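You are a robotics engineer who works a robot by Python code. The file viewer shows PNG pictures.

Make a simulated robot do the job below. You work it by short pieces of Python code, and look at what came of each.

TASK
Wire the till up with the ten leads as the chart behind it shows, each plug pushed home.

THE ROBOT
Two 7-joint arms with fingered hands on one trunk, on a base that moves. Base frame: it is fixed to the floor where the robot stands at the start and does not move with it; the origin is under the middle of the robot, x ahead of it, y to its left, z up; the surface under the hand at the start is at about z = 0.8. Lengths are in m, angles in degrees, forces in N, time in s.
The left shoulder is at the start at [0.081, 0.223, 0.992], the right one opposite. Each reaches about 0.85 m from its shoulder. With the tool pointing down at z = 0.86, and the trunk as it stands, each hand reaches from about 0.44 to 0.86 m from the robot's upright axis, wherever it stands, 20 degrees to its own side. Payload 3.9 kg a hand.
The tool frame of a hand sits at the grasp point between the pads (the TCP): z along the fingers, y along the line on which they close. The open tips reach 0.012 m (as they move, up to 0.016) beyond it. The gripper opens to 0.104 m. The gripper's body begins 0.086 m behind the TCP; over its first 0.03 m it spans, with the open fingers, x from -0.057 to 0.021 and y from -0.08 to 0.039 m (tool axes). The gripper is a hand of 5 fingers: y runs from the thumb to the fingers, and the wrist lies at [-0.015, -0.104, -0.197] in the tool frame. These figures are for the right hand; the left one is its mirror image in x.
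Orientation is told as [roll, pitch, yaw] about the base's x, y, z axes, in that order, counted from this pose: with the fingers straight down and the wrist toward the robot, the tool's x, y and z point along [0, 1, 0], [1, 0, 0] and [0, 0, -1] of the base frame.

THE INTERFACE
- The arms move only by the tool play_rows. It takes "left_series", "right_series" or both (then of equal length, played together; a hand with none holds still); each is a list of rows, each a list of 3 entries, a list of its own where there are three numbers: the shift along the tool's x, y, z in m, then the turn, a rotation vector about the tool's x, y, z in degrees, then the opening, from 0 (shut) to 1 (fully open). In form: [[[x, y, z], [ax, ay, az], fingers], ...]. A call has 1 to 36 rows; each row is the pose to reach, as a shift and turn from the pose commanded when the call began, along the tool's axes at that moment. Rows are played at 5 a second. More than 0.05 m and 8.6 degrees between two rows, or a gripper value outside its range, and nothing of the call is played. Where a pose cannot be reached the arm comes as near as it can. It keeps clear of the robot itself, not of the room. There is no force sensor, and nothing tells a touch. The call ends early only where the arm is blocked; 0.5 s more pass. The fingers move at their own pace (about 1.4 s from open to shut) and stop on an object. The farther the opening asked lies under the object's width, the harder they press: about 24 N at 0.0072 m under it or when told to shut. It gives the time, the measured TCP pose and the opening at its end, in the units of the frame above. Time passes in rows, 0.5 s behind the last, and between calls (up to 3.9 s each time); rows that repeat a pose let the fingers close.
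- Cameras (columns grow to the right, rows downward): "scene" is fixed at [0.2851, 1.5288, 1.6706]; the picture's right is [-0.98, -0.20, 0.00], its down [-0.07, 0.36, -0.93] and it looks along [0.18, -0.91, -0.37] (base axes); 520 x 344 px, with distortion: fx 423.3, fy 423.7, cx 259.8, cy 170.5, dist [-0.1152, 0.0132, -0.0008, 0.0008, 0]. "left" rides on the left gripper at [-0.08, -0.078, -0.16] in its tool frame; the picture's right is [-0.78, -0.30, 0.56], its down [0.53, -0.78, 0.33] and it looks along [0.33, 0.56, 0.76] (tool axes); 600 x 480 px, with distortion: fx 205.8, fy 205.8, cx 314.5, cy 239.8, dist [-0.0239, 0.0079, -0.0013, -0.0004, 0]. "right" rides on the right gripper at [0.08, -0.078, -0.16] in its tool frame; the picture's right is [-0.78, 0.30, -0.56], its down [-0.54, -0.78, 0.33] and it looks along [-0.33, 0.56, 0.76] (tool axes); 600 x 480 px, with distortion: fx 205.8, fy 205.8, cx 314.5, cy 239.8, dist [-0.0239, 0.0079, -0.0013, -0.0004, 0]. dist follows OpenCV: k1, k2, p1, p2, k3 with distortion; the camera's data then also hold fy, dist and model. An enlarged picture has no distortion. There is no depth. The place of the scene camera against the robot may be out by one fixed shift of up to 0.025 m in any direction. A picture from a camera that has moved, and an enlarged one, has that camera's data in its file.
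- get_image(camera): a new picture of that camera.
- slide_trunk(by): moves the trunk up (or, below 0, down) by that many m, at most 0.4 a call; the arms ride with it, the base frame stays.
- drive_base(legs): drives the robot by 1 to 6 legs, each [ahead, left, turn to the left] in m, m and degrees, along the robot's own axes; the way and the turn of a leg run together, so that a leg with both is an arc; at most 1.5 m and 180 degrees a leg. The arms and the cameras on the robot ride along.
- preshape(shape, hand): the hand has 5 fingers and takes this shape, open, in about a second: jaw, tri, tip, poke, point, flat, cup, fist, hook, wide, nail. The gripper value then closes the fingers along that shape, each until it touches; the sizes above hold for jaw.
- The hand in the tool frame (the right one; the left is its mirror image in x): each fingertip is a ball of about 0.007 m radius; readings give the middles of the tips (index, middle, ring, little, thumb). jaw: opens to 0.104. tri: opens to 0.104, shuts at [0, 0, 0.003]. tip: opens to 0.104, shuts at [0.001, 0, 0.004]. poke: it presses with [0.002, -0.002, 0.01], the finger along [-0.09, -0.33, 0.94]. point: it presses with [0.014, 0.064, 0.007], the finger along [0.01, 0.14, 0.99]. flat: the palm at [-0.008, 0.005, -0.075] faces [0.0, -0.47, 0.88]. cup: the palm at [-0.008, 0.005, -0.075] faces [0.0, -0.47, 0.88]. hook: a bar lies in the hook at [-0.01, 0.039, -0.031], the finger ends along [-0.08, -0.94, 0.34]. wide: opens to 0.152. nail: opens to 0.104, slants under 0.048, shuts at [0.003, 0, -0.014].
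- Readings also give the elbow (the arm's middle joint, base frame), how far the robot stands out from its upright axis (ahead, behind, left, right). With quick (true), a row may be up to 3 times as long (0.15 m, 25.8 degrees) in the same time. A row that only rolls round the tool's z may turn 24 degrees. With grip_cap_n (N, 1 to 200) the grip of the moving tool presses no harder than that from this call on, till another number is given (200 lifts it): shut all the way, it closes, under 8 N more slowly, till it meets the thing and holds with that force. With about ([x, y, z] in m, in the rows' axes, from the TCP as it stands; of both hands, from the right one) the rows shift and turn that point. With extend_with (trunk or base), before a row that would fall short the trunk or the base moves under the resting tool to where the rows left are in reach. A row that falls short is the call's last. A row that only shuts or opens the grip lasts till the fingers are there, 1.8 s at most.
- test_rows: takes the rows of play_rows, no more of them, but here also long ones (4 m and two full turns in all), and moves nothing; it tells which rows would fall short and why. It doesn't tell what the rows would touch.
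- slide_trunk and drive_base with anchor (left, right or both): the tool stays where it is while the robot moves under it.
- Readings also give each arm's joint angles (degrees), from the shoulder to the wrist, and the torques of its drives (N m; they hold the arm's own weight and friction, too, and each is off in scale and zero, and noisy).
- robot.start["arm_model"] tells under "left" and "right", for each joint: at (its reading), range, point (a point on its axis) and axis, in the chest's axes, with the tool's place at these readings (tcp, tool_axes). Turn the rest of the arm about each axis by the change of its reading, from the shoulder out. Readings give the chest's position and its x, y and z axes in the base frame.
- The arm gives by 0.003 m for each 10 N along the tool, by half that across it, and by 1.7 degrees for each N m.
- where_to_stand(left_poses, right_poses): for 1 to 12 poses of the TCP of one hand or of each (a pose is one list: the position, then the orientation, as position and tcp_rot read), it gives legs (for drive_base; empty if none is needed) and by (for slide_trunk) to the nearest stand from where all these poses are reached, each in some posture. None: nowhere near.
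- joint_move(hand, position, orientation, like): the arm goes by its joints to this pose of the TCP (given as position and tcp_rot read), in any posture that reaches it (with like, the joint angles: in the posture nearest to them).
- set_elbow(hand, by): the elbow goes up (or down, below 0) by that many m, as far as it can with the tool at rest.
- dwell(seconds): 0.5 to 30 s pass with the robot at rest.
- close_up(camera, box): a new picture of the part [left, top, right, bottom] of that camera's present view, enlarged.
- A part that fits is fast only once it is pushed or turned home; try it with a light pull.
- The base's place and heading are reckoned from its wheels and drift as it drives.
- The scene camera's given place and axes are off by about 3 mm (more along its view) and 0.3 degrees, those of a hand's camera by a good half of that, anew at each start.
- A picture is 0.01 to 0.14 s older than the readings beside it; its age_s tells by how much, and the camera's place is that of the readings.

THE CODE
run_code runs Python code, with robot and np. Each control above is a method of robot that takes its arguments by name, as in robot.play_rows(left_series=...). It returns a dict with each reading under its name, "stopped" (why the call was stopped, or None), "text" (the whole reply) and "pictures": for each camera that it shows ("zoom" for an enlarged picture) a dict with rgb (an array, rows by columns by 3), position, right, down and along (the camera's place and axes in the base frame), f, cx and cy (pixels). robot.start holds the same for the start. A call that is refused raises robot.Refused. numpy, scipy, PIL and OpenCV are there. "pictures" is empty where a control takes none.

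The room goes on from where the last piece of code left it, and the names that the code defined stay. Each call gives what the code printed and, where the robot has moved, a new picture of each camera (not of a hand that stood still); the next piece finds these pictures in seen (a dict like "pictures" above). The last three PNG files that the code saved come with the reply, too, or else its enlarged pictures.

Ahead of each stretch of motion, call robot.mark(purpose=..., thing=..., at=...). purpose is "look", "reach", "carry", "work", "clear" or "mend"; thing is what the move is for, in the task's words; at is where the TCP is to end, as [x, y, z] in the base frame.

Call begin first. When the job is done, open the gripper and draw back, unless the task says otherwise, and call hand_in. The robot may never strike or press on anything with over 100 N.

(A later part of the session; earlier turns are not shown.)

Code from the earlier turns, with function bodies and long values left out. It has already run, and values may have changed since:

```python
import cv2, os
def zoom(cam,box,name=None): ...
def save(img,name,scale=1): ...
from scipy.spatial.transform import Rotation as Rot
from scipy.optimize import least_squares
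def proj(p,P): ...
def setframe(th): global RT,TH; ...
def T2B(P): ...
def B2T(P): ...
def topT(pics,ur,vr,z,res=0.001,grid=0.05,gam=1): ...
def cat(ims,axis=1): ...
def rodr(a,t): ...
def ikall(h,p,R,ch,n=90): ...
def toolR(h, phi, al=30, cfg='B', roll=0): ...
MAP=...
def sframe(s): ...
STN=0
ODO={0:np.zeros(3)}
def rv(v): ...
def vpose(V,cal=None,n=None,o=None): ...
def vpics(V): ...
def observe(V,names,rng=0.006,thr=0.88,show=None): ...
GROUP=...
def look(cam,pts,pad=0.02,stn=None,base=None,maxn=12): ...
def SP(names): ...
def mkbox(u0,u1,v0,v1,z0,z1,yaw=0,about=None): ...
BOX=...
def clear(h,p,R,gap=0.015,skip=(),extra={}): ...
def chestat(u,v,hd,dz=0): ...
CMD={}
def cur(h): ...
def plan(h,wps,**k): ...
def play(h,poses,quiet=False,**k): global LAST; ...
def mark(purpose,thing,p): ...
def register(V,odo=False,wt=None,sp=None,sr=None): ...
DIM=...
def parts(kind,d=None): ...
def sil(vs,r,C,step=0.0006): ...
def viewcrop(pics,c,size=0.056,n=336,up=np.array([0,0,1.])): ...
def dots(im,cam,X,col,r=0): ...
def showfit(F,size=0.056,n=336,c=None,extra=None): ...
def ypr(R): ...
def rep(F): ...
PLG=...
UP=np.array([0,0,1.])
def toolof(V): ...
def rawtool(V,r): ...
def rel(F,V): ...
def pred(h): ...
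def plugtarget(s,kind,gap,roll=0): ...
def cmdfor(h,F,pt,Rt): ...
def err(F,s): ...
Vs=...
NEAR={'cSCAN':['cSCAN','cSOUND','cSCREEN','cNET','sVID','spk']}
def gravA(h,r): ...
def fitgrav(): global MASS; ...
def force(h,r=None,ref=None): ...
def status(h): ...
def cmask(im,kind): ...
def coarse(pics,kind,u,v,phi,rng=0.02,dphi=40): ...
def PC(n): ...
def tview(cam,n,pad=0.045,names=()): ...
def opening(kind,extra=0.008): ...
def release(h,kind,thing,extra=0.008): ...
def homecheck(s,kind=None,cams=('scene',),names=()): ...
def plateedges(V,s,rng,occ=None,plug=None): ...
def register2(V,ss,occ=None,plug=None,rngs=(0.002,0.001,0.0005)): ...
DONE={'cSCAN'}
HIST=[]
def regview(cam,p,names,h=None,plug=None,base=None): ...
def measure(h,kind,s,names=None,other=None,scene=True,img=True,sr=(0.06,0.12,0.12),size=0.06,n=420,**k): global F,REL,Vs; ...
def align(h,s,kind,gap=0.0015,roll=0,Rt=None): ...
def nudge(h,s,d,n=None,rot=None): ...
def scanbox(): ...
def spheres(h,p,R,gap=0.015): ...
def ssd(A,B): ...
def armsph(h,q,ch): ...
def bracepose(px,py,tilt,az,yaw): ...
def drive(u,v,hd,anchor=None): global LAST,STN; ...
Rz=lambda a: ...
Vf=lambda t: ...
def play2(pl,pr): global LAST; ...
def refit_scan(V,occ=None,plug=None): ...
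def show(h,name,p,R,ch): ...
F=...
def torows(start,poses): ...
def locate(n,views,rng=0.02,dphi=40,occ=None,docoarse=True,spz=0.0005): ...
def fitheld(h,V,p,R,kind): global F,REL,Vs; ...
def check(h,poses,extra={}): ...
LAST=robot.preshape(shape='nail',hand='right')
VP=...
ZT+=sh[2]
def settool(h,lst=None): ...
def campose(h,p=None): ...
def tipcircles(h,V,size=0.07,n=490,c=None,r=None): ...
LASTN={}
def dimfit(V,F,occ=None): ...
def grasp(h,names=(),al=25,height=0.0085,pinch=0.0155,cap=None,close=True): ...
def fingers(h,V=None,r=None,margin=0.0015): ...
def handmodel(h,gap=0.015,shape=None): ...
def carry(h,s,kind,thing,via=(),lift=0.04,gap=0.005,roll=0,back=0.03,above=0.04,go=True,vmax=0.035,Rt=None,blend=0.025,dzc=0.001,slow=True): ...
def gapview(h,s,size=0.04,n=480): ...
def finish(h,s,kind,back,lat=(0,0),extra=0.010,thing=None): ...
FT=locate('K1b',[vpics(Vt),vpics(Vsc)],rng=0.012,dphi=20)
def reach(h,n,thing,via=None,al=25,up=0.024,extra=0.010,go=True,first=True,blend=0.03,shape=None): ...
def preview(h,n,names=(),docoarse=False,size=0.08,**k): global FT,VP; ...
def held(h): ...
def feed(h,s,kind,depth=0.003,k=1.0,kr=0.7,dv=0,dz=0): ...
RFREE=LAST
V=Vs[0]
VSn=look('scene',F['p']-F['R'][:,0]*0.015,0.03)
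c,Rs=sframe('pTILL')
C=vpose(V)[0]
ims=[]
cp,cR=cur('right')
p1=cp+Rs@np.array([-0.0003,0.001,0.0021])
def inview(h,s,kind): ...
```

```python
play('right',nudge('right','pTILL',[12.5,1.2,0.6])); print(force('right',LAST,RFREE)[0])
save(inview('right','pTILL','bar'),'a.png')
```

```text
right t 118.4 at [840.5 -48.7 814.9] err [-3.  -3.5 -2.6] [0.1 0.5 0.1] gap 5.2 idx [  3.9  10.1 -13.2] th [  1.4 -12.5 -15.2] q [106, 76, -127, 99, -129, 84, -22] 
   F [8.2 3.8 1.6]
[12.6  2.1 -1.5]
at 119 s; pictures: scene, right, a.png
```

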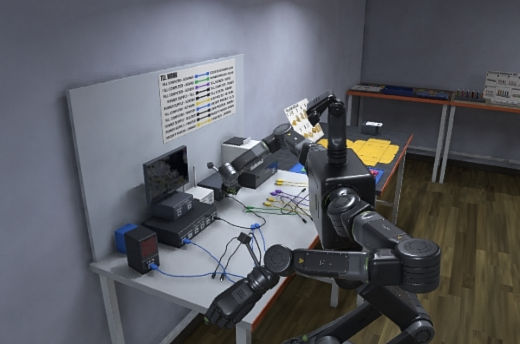

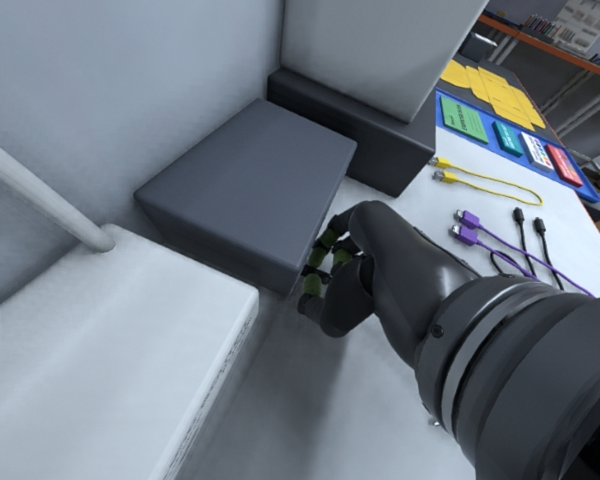

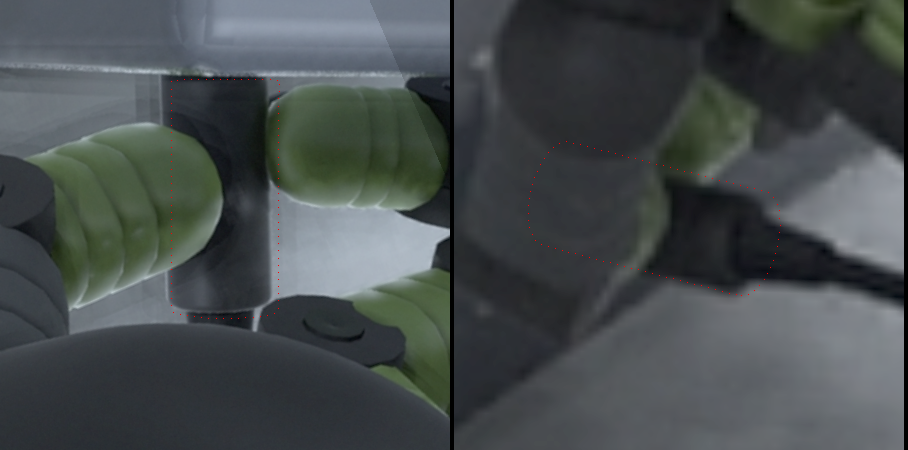

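```python
def finish(h,s,kind,back,lat=(0,0),extra=0.010,thing=None,more=0):
    cp,cR=cur(h); c,Rs=sframe(s); pm=cp+Rs[:,0]*more*1e-3; pn=cp+Rs@np.array([-back,lat[0],lat[1]])*1e-3
    mark('work','plug in %s, light pull'%(thing or s),pn); r0=LAST
    play(h,([(pm,cR,0)]*2 if more else [])+[(pm+(pn-pm)*t,cR,0) for t in(0.45,0.85,1)]); rp=LAST
    release(h,kind,'plug in %s'%(thing or s),extra); print('  pull was',force(h,rp,LAST)[0],'push was',force(h,r0,LAST)[0]); DONE.add(s)
finish('right','pTILL','bar',10.5,(-1.8,-1.2),thing='the power supply TILL socket',more=2)
a=inview('right','pTILL','bar')
def overview(ur=(0.35,0.9),vr=(-0.45,0.62),res=0.001,z=None):
    pts=T2B([[u,v,0.805] for u in np.arange(ur[0]+0.05,ur[1],0.1) for v in np.arange(vr[0]+0.05,vr[1],0.1)])
    V=look('scene',pts,0.07,maxn=14); return V,topT(vpics(V),ur,vr,z or ZT+0.005,res=res,gam=0.8)
Vsc,im=overview((0.35,0.87),(-0.3,0.6))
save(cat([a,im],0),'a.png')
```

```text
right t 120.0 at [840.4 -48.6 813.9] err [ 7.5 -1.6 -2.4] [0.4 0.1 0.4] gap 4.3 idx [  2.9  10.1 -13.1] th [  3.1 -12.2 -14.8] q [106, 78, -127, 100, -130, 85, -22] 
   F [-9.6  1.2  4.6]
right t 122.4 at [836.6 -48.8 814.5] err [ 3.6 -1.8 -1.8] [0.3 0.3 0.3] gap 23.0 idx [  3.3  19.1 -13.8] th [  1.4 -18.7 -15. ] q [106, 78, -127, 101, -130, 85, -22] 
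   F [-3.6  2.1  2.4]
  pull was [-6.  -0.8  2.2] push was [11.8  1.7 -0.7]
at 122 s; pictures: scene, right, a.png
```

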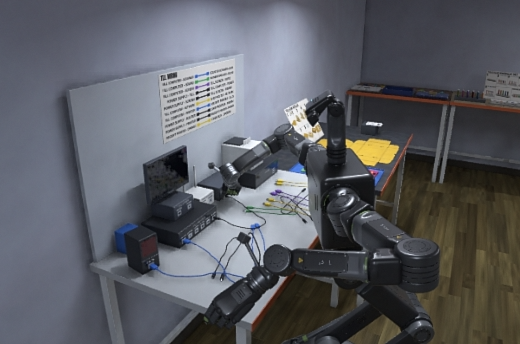

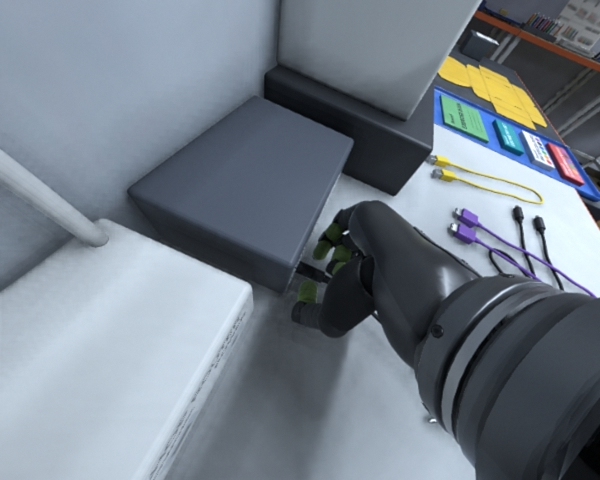

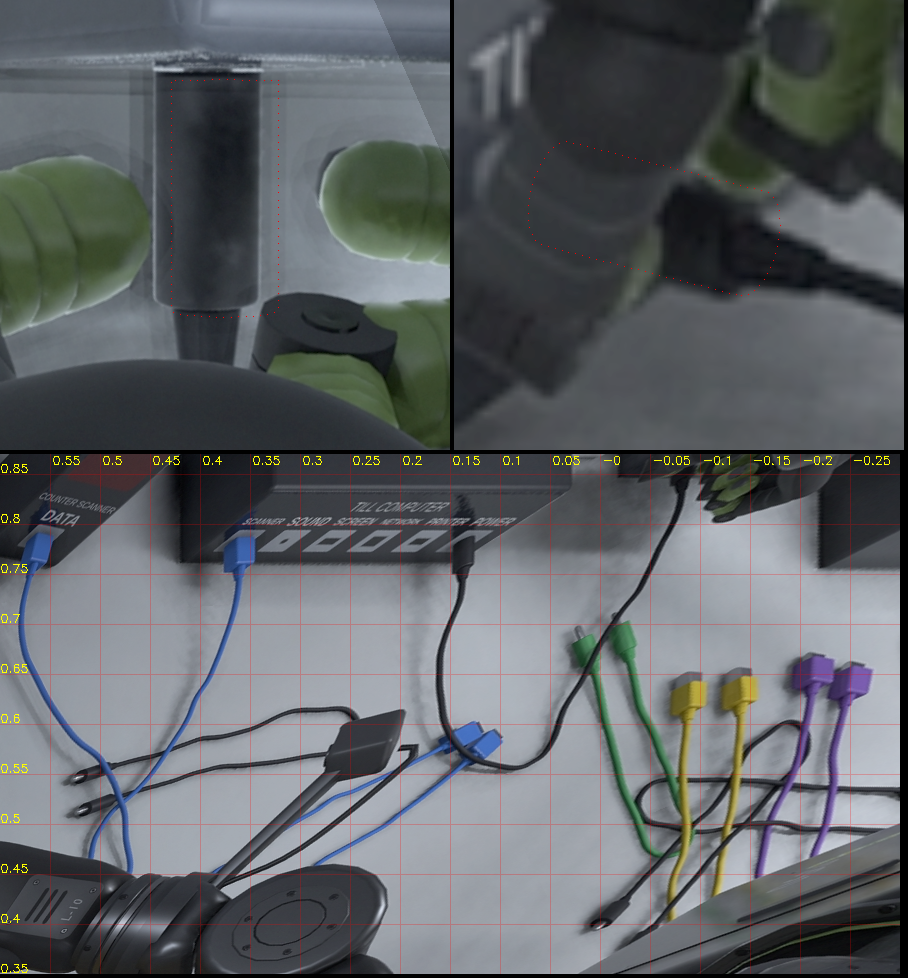

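```python
a=zoom('right',[370,380,495,480]); Vsc=look('scene',T2B([[0.68,0.01,0.81],[0.58,0.12,0.81]]),0.06)
save(cat([cat([viewcrop(vpics(Vsc),T2B([0.67,0.01,0.81]),0.13,600)[0],viewcrop(vpics(Vsc),T2B([0.58,0.12,0.81]),0.13,600)[0]]),(255*(a['rgb']/255.)**0.7).astype(np.uint8)],0),'a.png')
names=['pSCREEN','pROUTER','pPRN','rPOW','cNET','cPRN','cSOUND','sVID','prDATA']; V=look('scene',SP(names),0.02); print(observe(V,names))
```

```text
{'rPOW': [0.0, 0.2, 0.2], 'cNET': [0.0, 0.5, 0.3], 'cPRN': [0.0, 0.3, 0.1], 'cSOUND': [0.0, 0.4, 0.1], 'sVID': [0.0, 0.3, 0.1]}
at 122 s; pictures: a.png
```

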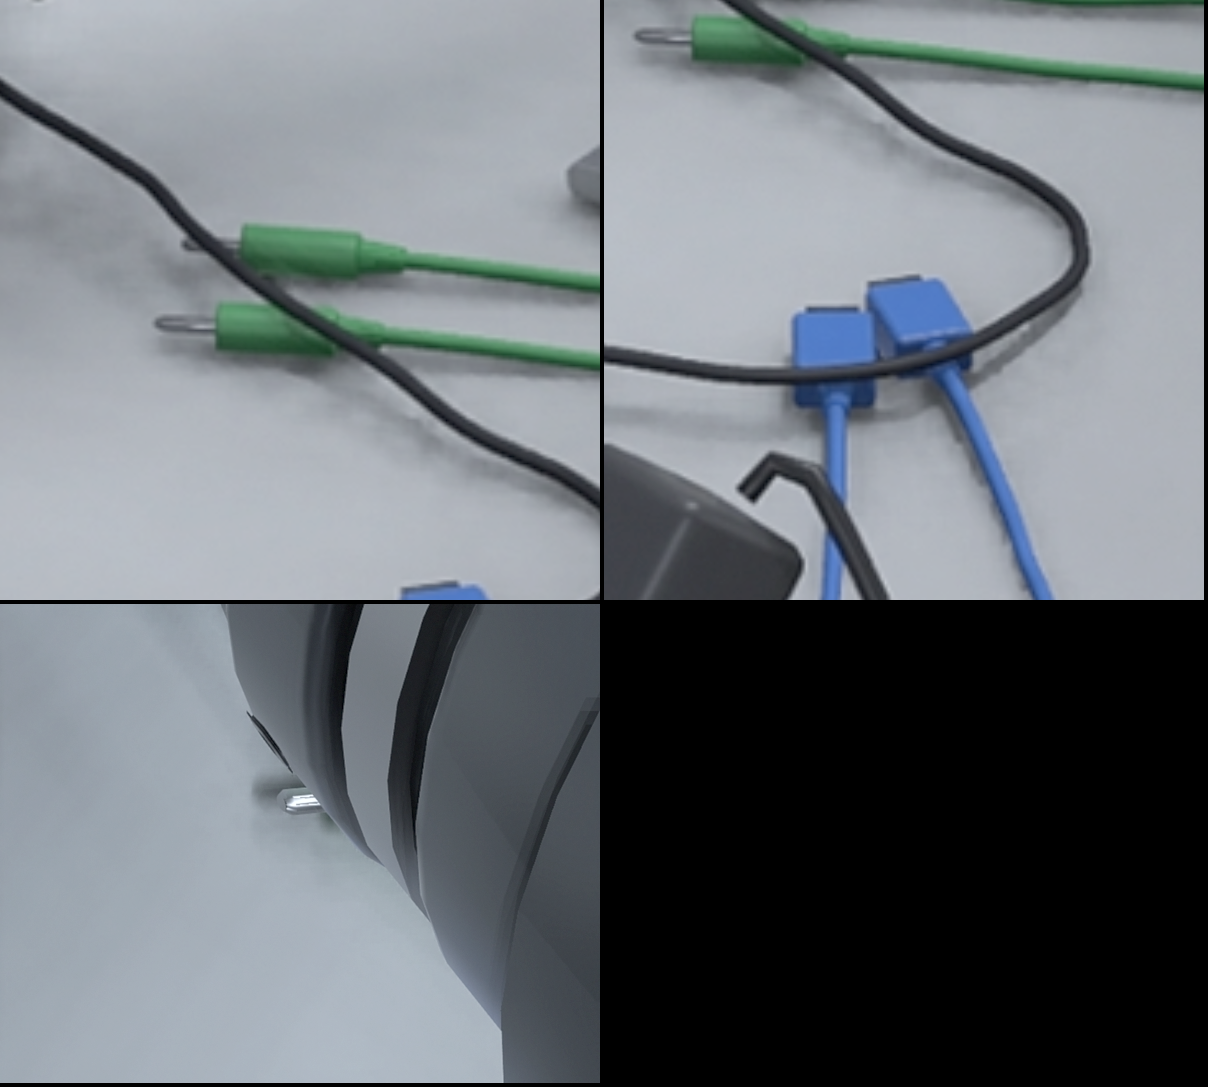

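```python
def tipof(shape,h='right'): return np.array([0.002*(1 if h=='right' else -1),0,-0.0145]) if shape=='nail' else np.array([0,0,0.004])
def pickp(n,al,shape,h='right'):
    kind,u,v,phi=PLG[n]; R=toolR(h,phi,al); return T2B([u,v,ZT+0.009])-R@tipof(shape,h),R
def insp(s,al,shape,roll=0,back=0.0155,h='right'):
    c,Rs=sframe(s); R=toolR(h,MAP[s][3],al,'B',roll); D=rodr(Rs[:,0],np.radians(roll)); return c-Rs[:,0]*back+D@UP*0.003-R@tipof(shape,h),R
for al in(25,30):
    print(al,[(roll,)+min(clear('right',*insp('spk',al,'nail',roll,b),0.011)[0] for b in(0.0155,0.033)) for roll in range(15,56,10)])
def bestc(h,p,R,ch,n=40):
    Q,E,mg,d=ikall(h,p,R,ch,n)
    if len(Q)==0: return None,d
    ok=(Q[:,5]>15)&(Q[:,4]<0)&(Q[:,0]>50)&(Q[:,2]<-60)&(E[:,2]>0.95)
    if not ok.any(): return None,d
    i=np.where(ok)[0][mg[ok].argmax()]; return (Q[i],E[i],mg[i]),d
def search(ps,us,vs,hds,h='right',k=6):
    rr=[]
    for u in us:
      for v in vs:
        if np.hypot(0.34-u,max(0,0.6-v))<0.31: continue
        for hd in hds:
            ch=chestat(u,v,hd); o=[]
            for p,R in ps:
                b,d=bestc(h,p,R,ch); o.append(-1 if b is None else min(b[2],144-b[0][3],(0.625-d)*700))
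                if o[-1]<0: break
            if min(o)>0: rr.append((round(min(o)),round(float(u),3),round(float(v),3),hd,[round(x) for x in o]))
    for x in sorted(rr)[::-1][:k]: print('  ',x)
PLG['B1a']=('usb',0.583,0.135,-58); PLG['Gx']=('aud',0.68,0.06,-90)
ps=[insp('spk',25,'nail',35),pickp('Gb',25,'nail'),pickp('Gx',25,'nail'),insp('cSOUND',25,'nail'),pickp('Y1a',32,'tip'),pickp('Y1b',32,'tip'),pickp('Pb',32,'tip'),pickp('B1a',32,'tip')]+[insp(s,32,'tip') for s in('cNET','rNET','cSCREEN','sVID','cPRN')]
search(ps,np.arange(0.02,0.21,0.03),np.arange(0.24,0.5,0.03),(10,20,30,40,50,60))
save(np.zeros((8,8,3)),'a.png')
```

```text
25 [(15, -31.7, 'scanner', 'wrist'), (25, -19.8, 'scanner', 'wrist'), (35, -1.2, 'scanner', 'thumb'), (45, -2.6, 'mon', 'cam'), (55, -35.2, 'mon', 'cam')]
30 [(15, -37.8, 'scanner', 'wrist'), (25, -22.8, 'scanner', 'wrist'), (35, -3.9, 'scanner', 'thumb'), (45, -1.2, 'mon', 'cam'), (55, -24.0, 'mon', 'cam')]
   (12, 0.05, 0.45, 50, [26, 19, 15, 20, 13, 16, 18, 13, 12, 35, 18, 18, 25])
   (9, 0.05, 0.36, 60, [24, 12, 15, 16, 9, 9, 12, 14, 16, 38, 15, 13, 22])
   (9, 0.05, 0.33, 60, [16, 12, 12, 16, 9, 9, 12, 9, 15, 35, 15, 12, 21])
   (8, 0.14, 0.36, 30, [8, 10, 14, 20, 8, 8, 16, 9, 14, 29, 16, 16, 14])
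   (8, 0.11, 0.36, 40, [16, 10, 10, 17, 8, 8, 17, 10, 17, 23, 16, 17, 17])
   (8, 0.05, 0.48, 60, [48, 14, 15, 22, 8, 8, 8, 31, 31, 38, 28, 26, 29])
at 122 s; pictures: a.png
```

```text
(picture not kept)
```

```python
s_,r_,f_,vs_=[x for x in HIST if x[0]=='pTILL'][0]; V=vs_[0]; tp,tR=toolof(V); ft=np.array(r_['right_fingertips']); print(ft[[0,4]])
Vn=look('right',np.array([cur('right')[0]+RT[:,1]*x+UP*0.02 for x in(-0.03,0,0.03)]),0.04); Vsn=look('scene',np.array([cur('right')[0]+UP*z for z in(0.02,0.07)]),0.05); Vn['n']=LASTN['right'][1]; tp,tR=toolof(Vn); ft=np.array(LAST['right_fingertips']); print(ft[[0,4]])
S,N=handmodel('right',ft[0,1]-ft[4,1]-0.014,'nail'); P=S[:,:3]@tR.T+tp; ims=[]
for v,up in((vpics(Vn),tR[:,0]),(vpics(Vsn),UP)):
    im,cam=viewcrop(v,tp-tR[:,2]*0.035,0.14,700,up=up)
    for n in('index','thumb','mid','lit'):
        k=[i for i in range(len(N)) if N[i]==n]
        for i in k[::3]: cv2.circle(im,tuple(np.round(proj(cam,P[i])).astype(int)),int(S[i,3]*cam['f']/np.linalg.norm(P[i]-cam['position'])),{'index':(255,0,0),'thumb':(255,255,0),'mid':(0,255,255),'lit':(255,0,255)}[n],1)
    ims.append(im)
save(cat(ims),'a.png')
```

```text
[[ 0.0028  0.0103 -0.0143]
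 [ 0.0038 -0.0133 -0.0155]]
[[ 0.0033  0.0191 -0.0138]
 [ 0.0014 -0.0187 -0.015 ]]
at 122 s; pictures: a.png
```

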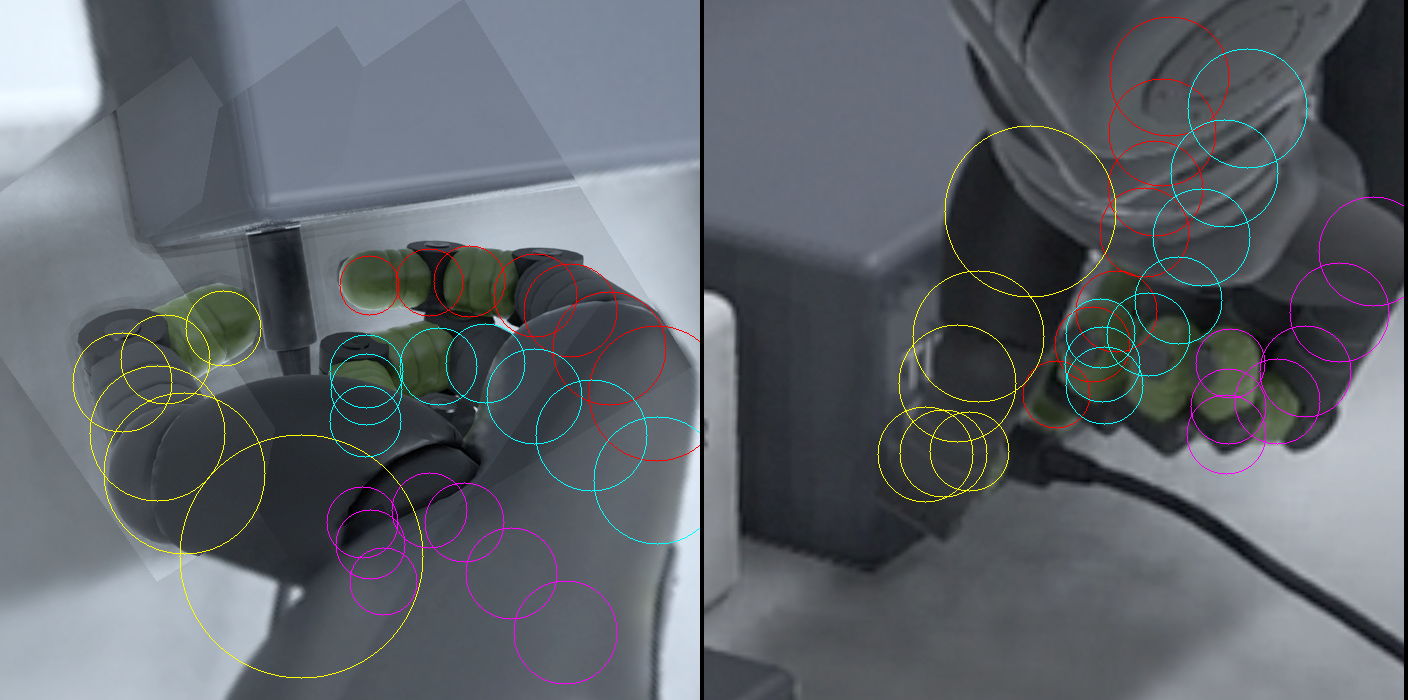

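```python
_hm=handmodel
def handmodel(h,gap=0.015,shape=None):
    shape=shape or LAST[h+'_shape']; S,N=_hm(h,gap,shape)
    if shape=='nail' and gap<0.05:
        S=S.copy(); k=np.array([n=='thumb' for n in N]); w=np.clip(1-np.abs(S[:,2]+0.027)/np.where(S[:,2]>-0.027,0.011,0.04),0,1); S[k,2]+=0.006*w[k]
    return S,N
for al in(12,16,20,25,30):
    print(al,[(roll,)+min(clear('right',*insp('spk',al,'nail',roll,b),0.011)[0] for b in(0.0155,0.032)) for roll in range(30,51,5)])
save(np.zeros((8,8,3)),'a.png')
```

```text
12 [(30, -3.3, 'scanner', 'wrist'), (35, 4.6, 'panel', 'cam'), (40, 4.6, 'panel', 'cam'), (45, 2.5, 'mon', 'cam'), (50, -13.5, 'mon', 'cam')]
16 [(30, -5.8, 'scanner', 'wrist'), (35, 3.6, 'scanner', 'wrist'), (40, 6.0, 'table', 'index'), (45, -0.0, 'mon', 'cam'), (50, -16.4, 'mon', 'cam')]
20 [(30, -7.6, 'scanner', 'wrist'), (35, 1.9, 'scanner', 'wrist'), (40, 5.9, 'table', 'index'), (45, -1.6, 'mon', 'cam'), (50, -18.1, 'mon', 'cam')]
25 [(30, -10.2, 'scanner', 'wrist'), (35, -0.6, 'scanner', 'thumb'), (40, 3.2, 'scanner', 'thumb'), (45, -2.6, 'mon', 'cam'), (50, -19.2, 'mon', 'cam')]
30 [(30, -12.9, 'scanner', 'wrist'), (35, -3.6, 'scanner', 'thumb'), (40, 0.6, 'scanner', 'thumb'), (45, -1.2, 'mon', 'cam'), (50, -16.2, 'mon', 'cam')]
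at 122 s; pictures: a.png
```

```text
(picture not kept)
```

```python
cp,cR=cur('right'); hov=T2B([0.715,-0.035,0.865]); g=opening('aud',0.010)
poses=plan('right',[(cp-cR[:,2]*0.012+UP*0.025,cR),(hov,toolR('right',8,24),g)],blend=0.03); t=check('right',poses)
if 'every row' in t['text']:
    play('right',poses)
    mark('reach','plug of the green sound lead',PC('Gb')); r=drive(0.05,0.45,50,anchor='right'); status('right')
    names=['pSCREEN','pROUTER','pPRN','rPOW','rNET','prDATA','prPOW','sPOW']; show=[]
    VR=look('right',SP(names),0.025); print(observe(VR,names,rng=0.012,show=show)); VSn=look('scene',SP(names+['pTILL']),0.02); print('scene',observe(VSn,names))
    save(cat([s for s in show if s.shape==show[0].shape]),'a.png')
```

```text
8 rows; min clear ((11.5, 'psu', 'index'), 0) | every row is in reach
right t 124.4 at [719.8 -36.6 865. ] err [ 4.8 -1.6  0. ] [ 0.4  0.3 -0.1] gap 22.1 idx [  2.9  17.4 -14.1] th [  1.4 -18.7 -15. ] q [108, 96, -122, 132, -140, 101, -22] 
   F [-5.2  2.3  3.5]
leg [0.0126, 0.2391, 20.47] stopped None base now [0.0501 0.4456 0.    ] 50.33
right t 129.8 at [721.7 -36.9 863.6] err [0. 0. 0.] [0. 0. 0.] gap 22.1 idx [  2.9  17.4 -14.1] th [  1.4 -18.7 -15. ] q [103, 131, -106, 91, -138, 67, -66] 
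   F [-4.8  3.1  1.8]
{'pSCREEN': [0.0, -3.6, -2.2], 'pROUTER': [0.0, -4.4, -3.0], 'pPRN': [0.0, -5.4, -3.7], 'rPOW': [0.0, -4.8, -2.3], 'rNET': [0.0, -4.5, -2.1], 'prDATA': [0.0, -10.6, -3.8], 'prPOW': [0.0, -11.8, -4.0]}
scene {'pSCREEN': [0.0, 2.5, 0.4], 'pROUTER': [0.0, 2.0, 0.2], 'pPRN': [0.0, 1.4, 0.0], 'rPOW': [0.0, 0.2, 0.1], 'sPOW': [0.0, 0.2, 0.1]}
at 130 s; pictures: scene, right, left, a.png
```

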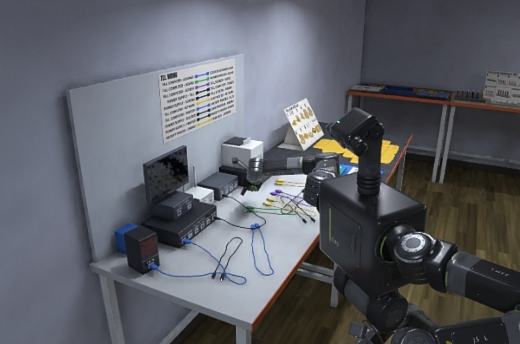

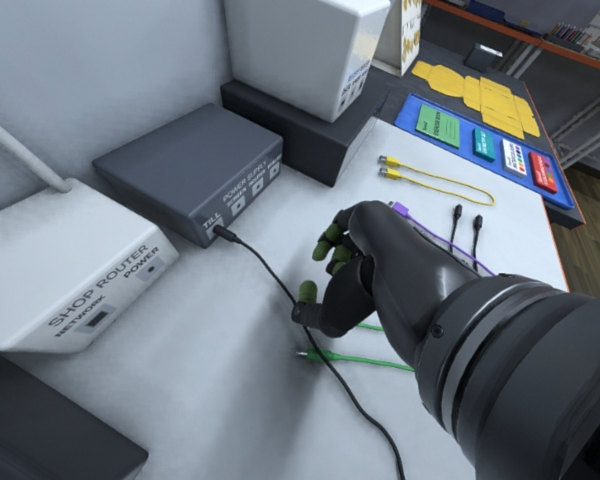

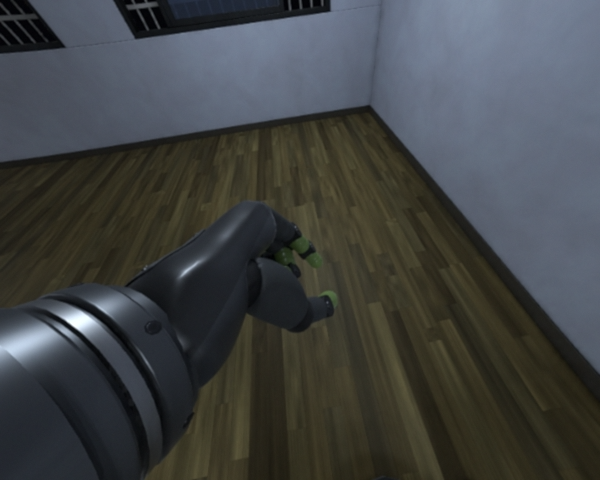

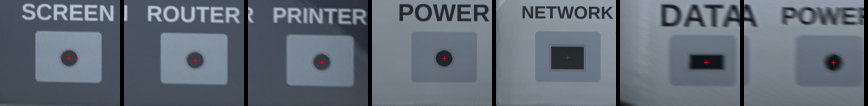

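```python
DEV={'comp':(GROUP['c'],['comp']),'stand':(GROUP['s'],['stand','mon']),'router':(GROUP['r'],['router','ant1','ant2']),'psu':(GROUP['p'],['psu']),'printer':(GROUP['pr'],['printer']),'speaker':(['spk'],['speaker']),'cash':(['cash'],['cash'])}
def movedev(dev,x,c):
    Rr=rodr(UP,x[2]); t=np.array([x[0],x[1],0])
    for s in DEV[dev][0]: MAP[s][:3]=(Rr@(np.array(MAP[s][:3])-c)+c+t).tolist(); MAP[s][3]+=np.degrees(x[2])
    for b in DEV[dev][1]: BOX[b]=(Rr@(BOX[b][0]-c)+c+t,Rr@BOX[b][1],BOX[b][2])
def refit_dev(dev,views,sy=0.03):
    ss=DEV[dev][0]; c=np.mean([MAP[s][:3] for s in ss],0); O=[(vpose(V),np.array(MAP[s][:3]),V['obs'][s]) for V in views for s in ss if s in V['obs']]
    def f(x):
        r=[]
        for (p,R),m,d in O:
            q=R.T@(T2B(rodr(UP,x[2])@(m-c)+c+[x[0],x[1],0])-p); L=np.linalg.norm(q); r.append((q/L-d)*L/0.00015)
        return np.concatenate(r+[x/[0.01,0.01,sy]])
    so=least_squares(f,np.zeros(3),x_scale=[1e-3,1e-3,0.01]); movedev(dev,so.x,c); print(dev,'moved',(so.x[:2]*1000).round(2),np.degrees(so.x[2]).round(2),'maxres',(np.abs(so.fun[:-3]).max()*0.15).round(2),len(O))
ob=dict(VR['obs']); VR['obs']={s:d for s,d in ob.items() if s[0]!='p' or s[:2]=='pr'}; print(register(VR,True),(ODO[STN]*[1000,1000,57.3]).round(2))
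VR['obs']=ob; observe(VR,['pSCREEN','pROUTER','pPRN']); refit_dev('psu',[VR,VSn])
def sync(h=None):
    for k in ([h] if h else ['left','right']): CMD[k]=campose(k)
sync()
Vg=look('right',T2B([[0.68,0.02,0.805],[0.69,-0.02,0.805],[0.72,-0.02,0.815]]),0.035); Vg['n']=VR['n']
save(topT(vpics(Vg),[0.62,0.78],[-0.08,0.08],ZT+0.005,res=0.0003,grid=0.02,gam=0.8),'a.png')
```

```text
([0.0, 0.0, 0.9], [-0.07, -0.03, -0.0], 0.04) [2.61 5.55 0.24]
psu moved [0.31 1.73] -0.41 maxres 0.17 6
at 130 s; pictures: a.png
```

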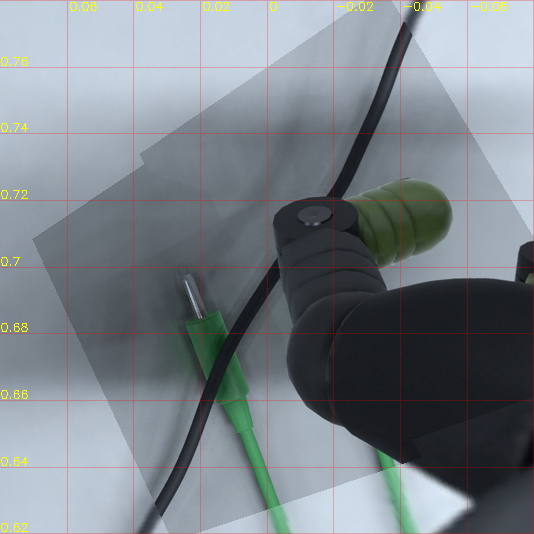

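```python
Rsw=toolR('right',8,12); tip=tipof('nail'); g=opening('aud',0.010)
def at(u,v,hgt,R): return T2B([u,v,ZT+hgt])-R@tip
kind,u,v,phi=PLG['Ga']; phi=21; gR=toolR('right',phi,24); pa=at(u-0.003,v-0.001,0.009+0.026,gR)
w=[(at(0.728,-0.088,0.05,Rsw),Rsw),(at(0.728,-0.088,0.0125,Rsw),Rsw),(at(0.728,0.03,0.0125,Rsw),Rsw),(at(0.722,0.028,0.045,Rsw),Rsw),(pa+UP*0.008,gR),(pa,gR)]
poses=plan('right',w,blend=0.012,vmax=0.025,wmax=6); t=check('right',poses)
if 'every row' in t['text']:
    mark('mend','black lead lying on the green plug',at(0.728,0.03,0.0125,Rsw)); play('right',poses)
    a=preview('right','Ga',['rNET','rPOW','pSCREEN','pROUTER'],docoarse=True,rng=0.012,dphi=16,size=0.12); save(a,'a.png')
```

```text
17 rows; min clear ((4.6, 'table', 'index'), 6) | every row is in reach
right t 133.7 at [674.4  19.4 820. ] err [1.7 2.1 0.2] [-0.2 -0.2  0.1] gap 22.1 idx [  2.9  17.4 -14.1] th [  1.4 -18.7 -15. ] q [98, 138, -114, 106, -146, 55, -60] 
   F [-6.3  2.6  4. ]
  ['rNET', 'rPOW', 'pSCREEN', 'pROUTER'] [ 0.1 -1.1  1.9]
Ga score 0.72 centre [671.8  10.4 805.5] ypr [15.1  0.5  0.1] [(170, 0.06)]
at 134 s; pictures: scene, right, a.png
```

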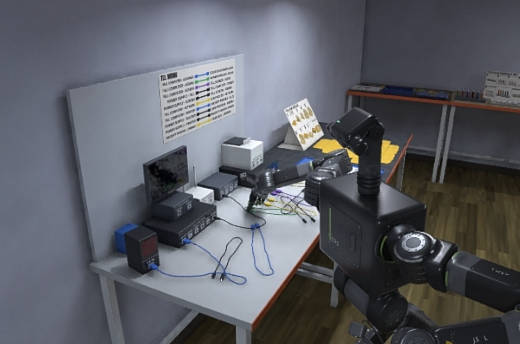

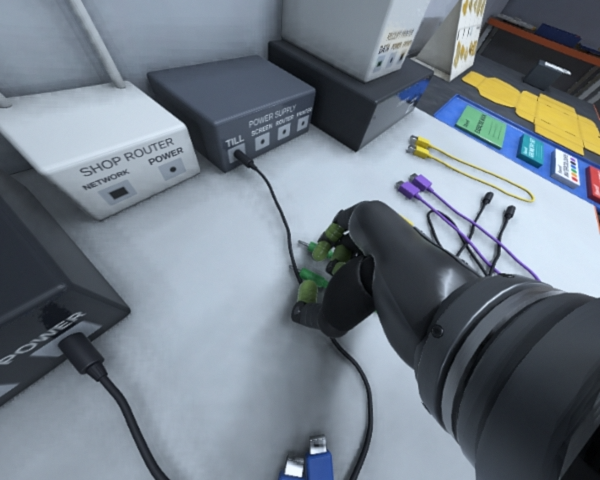

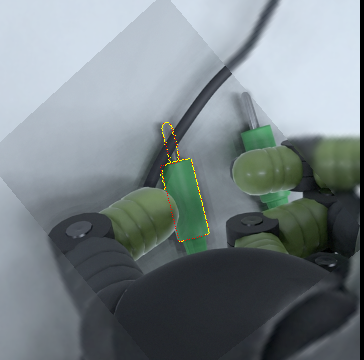

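```python
VSn=look('scene',PC('Ga'),0.05)
save(cat([viewcrop(vpics(VP),PC('Ga')+RT[:,0]*0.005,0.07,600,up=RT[:,0])[0],viewcrop(vpics(VSn),PC('Ga'),0.11,600)[0]]),'a.png')
```

```text
at 134 s; pictures: a.png
```

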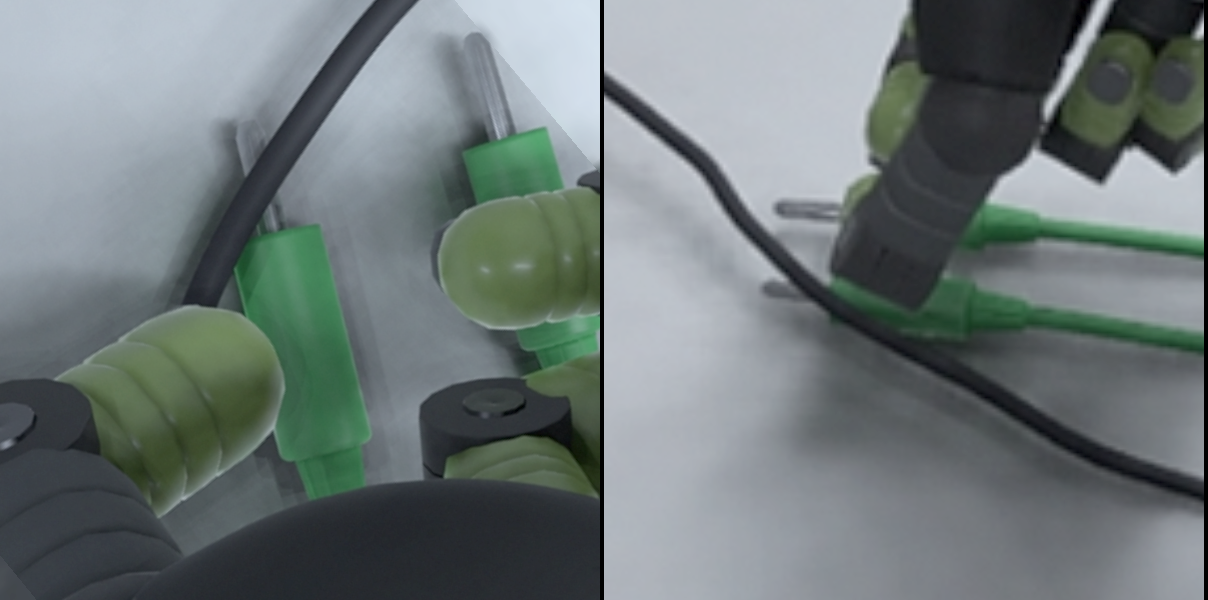

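```python
def graspcmd(h,al,height,pinch):
    tp,tR=toolof(VP); cp,cR=cur(h); ft=np.array(LAST[h+'_fingertips'])[[0,4]]; mid=ft.mean(0); mid[1]=0.5*mid[1]
    gR=toolR(h,ypr(FT['R'])[0],al); c=FT['p']-FT['R'][:,0]*pinch; gp=c-gR@mid; gp[2]=ZT+height-(gR@ft[0])[2]
    D=gR@tR.T; return gp+D@(cp-tp),D@cR
G=dimfit(VP,FT,fingers('right',VP))
tgt,R=graspcmd('right',24,0.0098,0.0165); d=RT@np.array([np.cos(np.radians(17)),np.sin(np.radians(17)),0])
poses=plan('right',[(tgt-d*0.07+UP*0.022,R),(tgt-d*0.072,R),(tgt,R)],blend=0.008,vmax=0.025,acc=2); t=check('right',poses)
if 'every row' in t['text']:
    mark('reach','plug of the green sound lead',tgt); ref=LAST; play('right',poses); print(force('right',LAST,ref)[0])
    a=preview('right','Ga',['rNET','rPOW','pSCREEN','pROUTER'],docoarse=True,rng=0.01,dphi=12,size=0.11); VSn=look('scene',PC('Ga'),0.05); save(cat([a,viewcrop(vpics(VSn),PC('Ga'),0.11,360)[0]]),'a.png',1.4)
```

```text
aud [684.3  13.4 804.2] ypr [14.9  0.   0. ] sd [0.05 0.04 0.05] [0.6 0.2 0.2] [(170, 0.03)] [25.7 11.1 10.5 13.8  3.3  3.5]
9 rows; min clear ((0.6, 'table', 'index'), 5) | every row is in reach
right t 136.2 at [673.2  10.5 795. ] err [1.9 0.8 1.6] [-0.2  0.1  0.2] gap 19.8 idx [  2.5  17.  -12.6] th [  1.4 -18.7 -15. ] q [82, 129, -117, 103, -146, 50, -38] 
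   F [-6.7  4.3  6. ]
[-0.4  1.7  1.4]
  ['rNET', 'rPOW', 'pSCREEN', 'pROUTER'] [-1.5 -0.6  0.8]
Ga score 0.80 centre [681.9  17.7 807.4] ypr [ 4.1  1.5 -0.2] [(218, 0.08)]
at 137 s; pictures: scene, right, a.png
```

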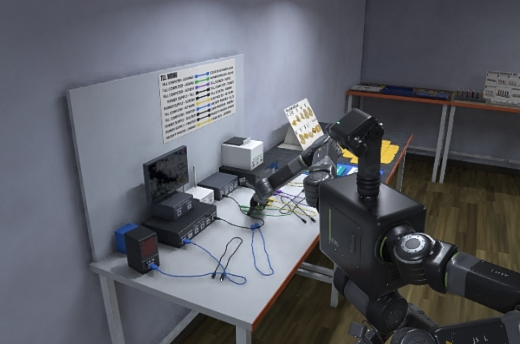

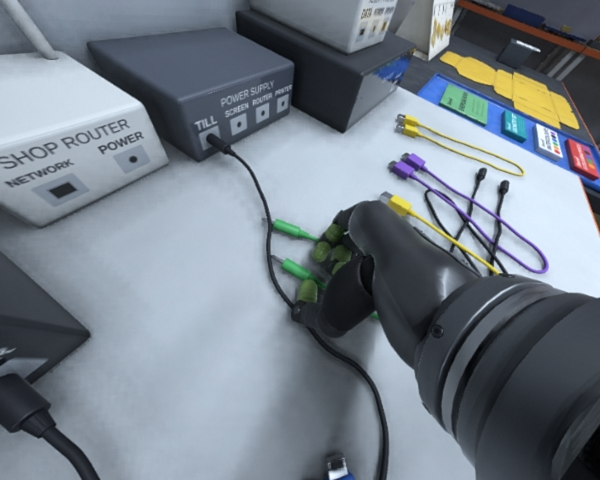

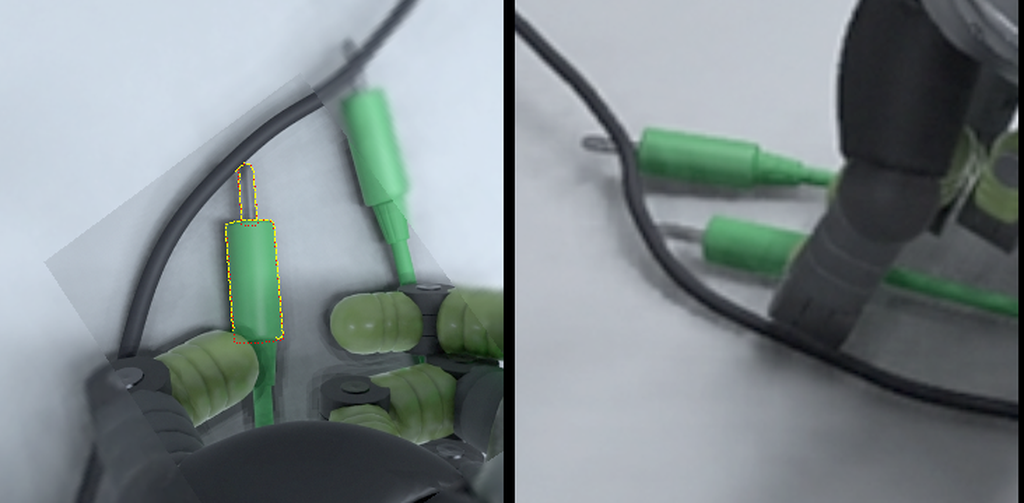

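```python
DIM['aud']=[0.02565,0.011,0.011,0.0138,0.0034,0.0034]
FT=locate('Ga',[vpics(VP)],occ=fingers('right',VP),docoarse=False,spz=0.0008)
def closeon(h,rows,cap,names=()):
    ref=LAST; play(h,rows+[rows[-1][:2]+(0.0,)],grip_cap_n=cap); print('  dF',force(h,LAST,ref)[0])
    LASTN[h]=(STN,VP['n'].copy()); V,_=regview(h,FT['p']-FT['R'][:,0]*0.010,list(names)); return fitheld(h,V,FT['p'],FT['R'],FT['kind'])
tgt,R=graspcmd('right',24,0.0062,0.0175); cp,cR=cur('right'); print((B2T(tgt-cp)*1000).round(1)); x=FT['R'][:,0]
mid=tgt-x*((tgt-cp)@x); mid[2]=cp[2]
a=closeon('right',plan('right',[(mid,R),(tgt+UP*0.002,R),(tgt,R)],vmax=0.01,wmax=6,acc=1,blend=0.003),8,['rNET','rPOW','pSCREEN','pROUTER'])
save(cat([a,viewcrop(vpics(look('scene',PC('Ga'),0.05)),PC('Ga'),0.11,360)[0]]),'a.png',1.3)
```

```text
Ga score 1.00 centre [682.8  16.  803.2] ypr [ 4.7 -0.4  0.1] [(222, 0.02)]
[10.8  6.7 -2. ]
right t 138.5 at [682.8  17.8 793. ] err [0.7 1.5 1.7] [-0.  -0.2  0.3] gap 11.4 idx [  4.3  10.4 -13.6] th [  3.1 -13.8 -14.7] q [84, 125, -117, 102, -142, 60, -31] 
   F [-4.2  1.7  0.3]
  dF [ 1.7 -2.5 -5.1]
aud [695.7  17.3 804. ] ypr [3.6 0.1 0. ] sd [0.06 0.2  0.41] [0.6 0.7 0.4] [(164, 0.03)] [25.6 11.  11.  13.8  3.4  3.4]
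  in hand [16.6  0.3 -3.7] tool z 793.7
at 139 s; pictures: scene, right, a.png
```

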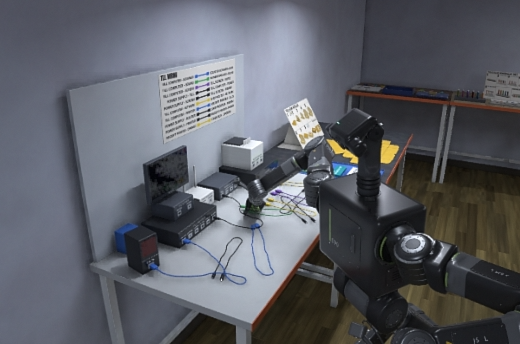

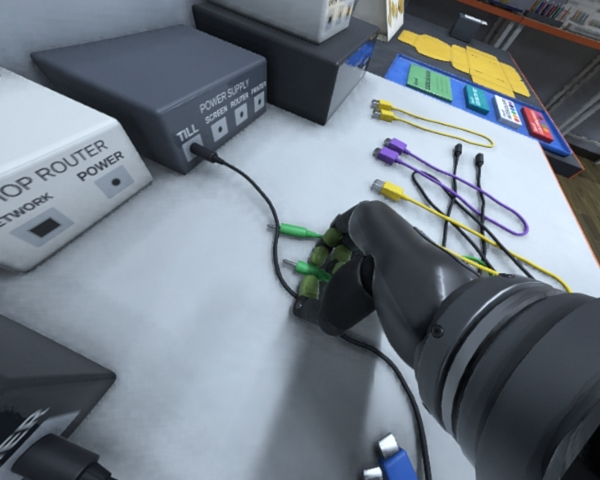

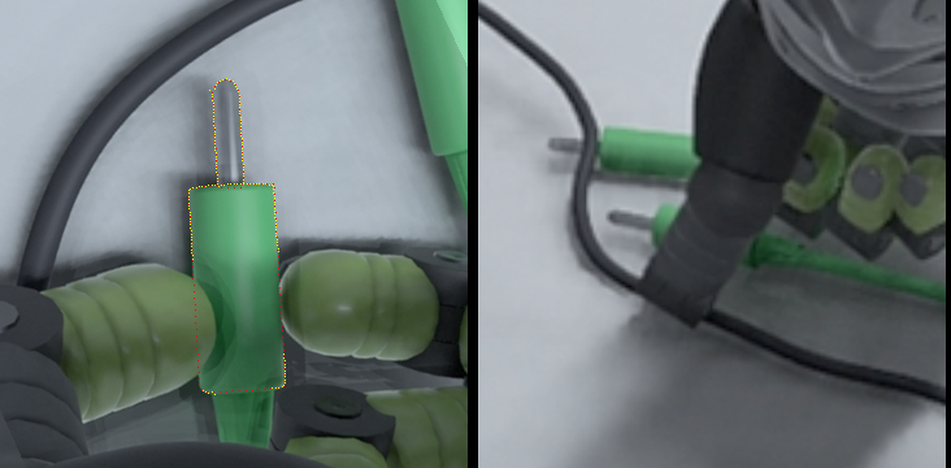

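```python
def plugboxes(skip=()):
    out={}
    for s in DONE:
        if s in skip: continue
        m=MAP[s]; W,H=DIM[m[4]][1:3]
        out['plug_'+s]=mkbox(m[0]-0.026,m[0],m[1]-W/2,m[1]+W/2,m[2]-H/2,m[2]+H/2,m[3],m[:2]); out['boot_'+s]=mkbox(m[0]-0.042,m[0]-0.026,m[1]-0.003,m[1]+0.003,m[2]-0.003,m[2]+0.003,m[3],m[:2])
    return out
_check=check
def check(h,poses,extra=None):
    extra=plugboxes() if extra is None else extra
    c=[(clear(h,p,R,g*0.104 if g>0.05 else 0.012,extra=extra)[0],i) for i,(p,R,g) in enumerate(poses)]
    t=robot.test_rows(**{h+'_series':torows(cur(h),poses[:36] if len(poses)<=36 else [poses[i] for i in np.linspace(0,len(poses)-1,36).round().astype(int)])})
    print(len(poses),'rows; min clear',min(c[2:] or c),'end',c[-1][0],'|',t['text'].split('\n')[0][:400]); return t
print([(r,clear('right',*insp('cSOUND',24,'nail',r),0.011,extra=plugboxes())[0],clear('right',*insp('cSOUND',24,'nail',r),0.021,extra=plugboxes())[0]) for r in(10,18,25,32)])
ok=carry('right','cSOUND','aud','plug of the green sound lead',via=[(0.675,0.10,0.865,0.2),(0.68,0.27,0.865,0.8)],lift=0.05,above=0.02,back=0.025,vmax=0.03,gap=0.005,roll=24)
if ok is True: LASTN.pop('right'); measure('right','aud','cSOUND',n=500)
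```

```text
[(10, (0.1, 'plug_cSCAN', 'thumb'), (-0.4, 'plug_cSCAN', 'thumb')), (18, (4.8, 'plug_cSCAN', 'thumb'), (4.2, 'plug_cSCAN', 'thumb')), (25, (7.4, 'comp', 'index'), (7.4, 'comp', 'index')), (32, (7.4, 'comp', 'index'), (7.4, 'comp', 'index'))]
19 rows; min clear ((12.3, 'plug_cSCAN', 'thumb'), 18) end (12.3, 'plug_cSCAN', 'thumb') | every row is in reach
right t 142.7 at [732.1 349.2 813.3] err [1.3 1.3 1.3] [-0.3  0.   0.1] gap 4.4 idx [  3.6   7.7 -12.9] th [  2.3 -13.2 -16.2] q [84, 93, -100, 107, -121, 76, -6] 
   F [-5.8 -0.7  5.5]
  own ['cSCREEN', 'cNET', 'sVID', 'sPOW'] ([-1.1, -1.3, 1.5], [0.06, -0.15, -0.15], 'holes', [0.34, 0.34, 0.2, 0.25], 'edges', 320, 0.03)
  vs cSOUND tip [-4.85  2.05 -0.06] face -18.6 ypr [-2.4  0.2 23.9] sd [0.18 0.07 1.22] [0.6 2.3 1. ] [(93, 0.21)]
  vs cSOUND tip [-5.55  2.23 -3.11] face -19.2 ypr [-1.8  7.2 23.7] sd [0.09 0.05 0.39] [0.6 1.  0.5] [(91, 0.26), (44, 0.13)]
  in hand [15.2 -1.7 -1.8] actual-cmd [ 0.1 -1.   1.2]
at 143 s; pictures: scene, right, a.png
```

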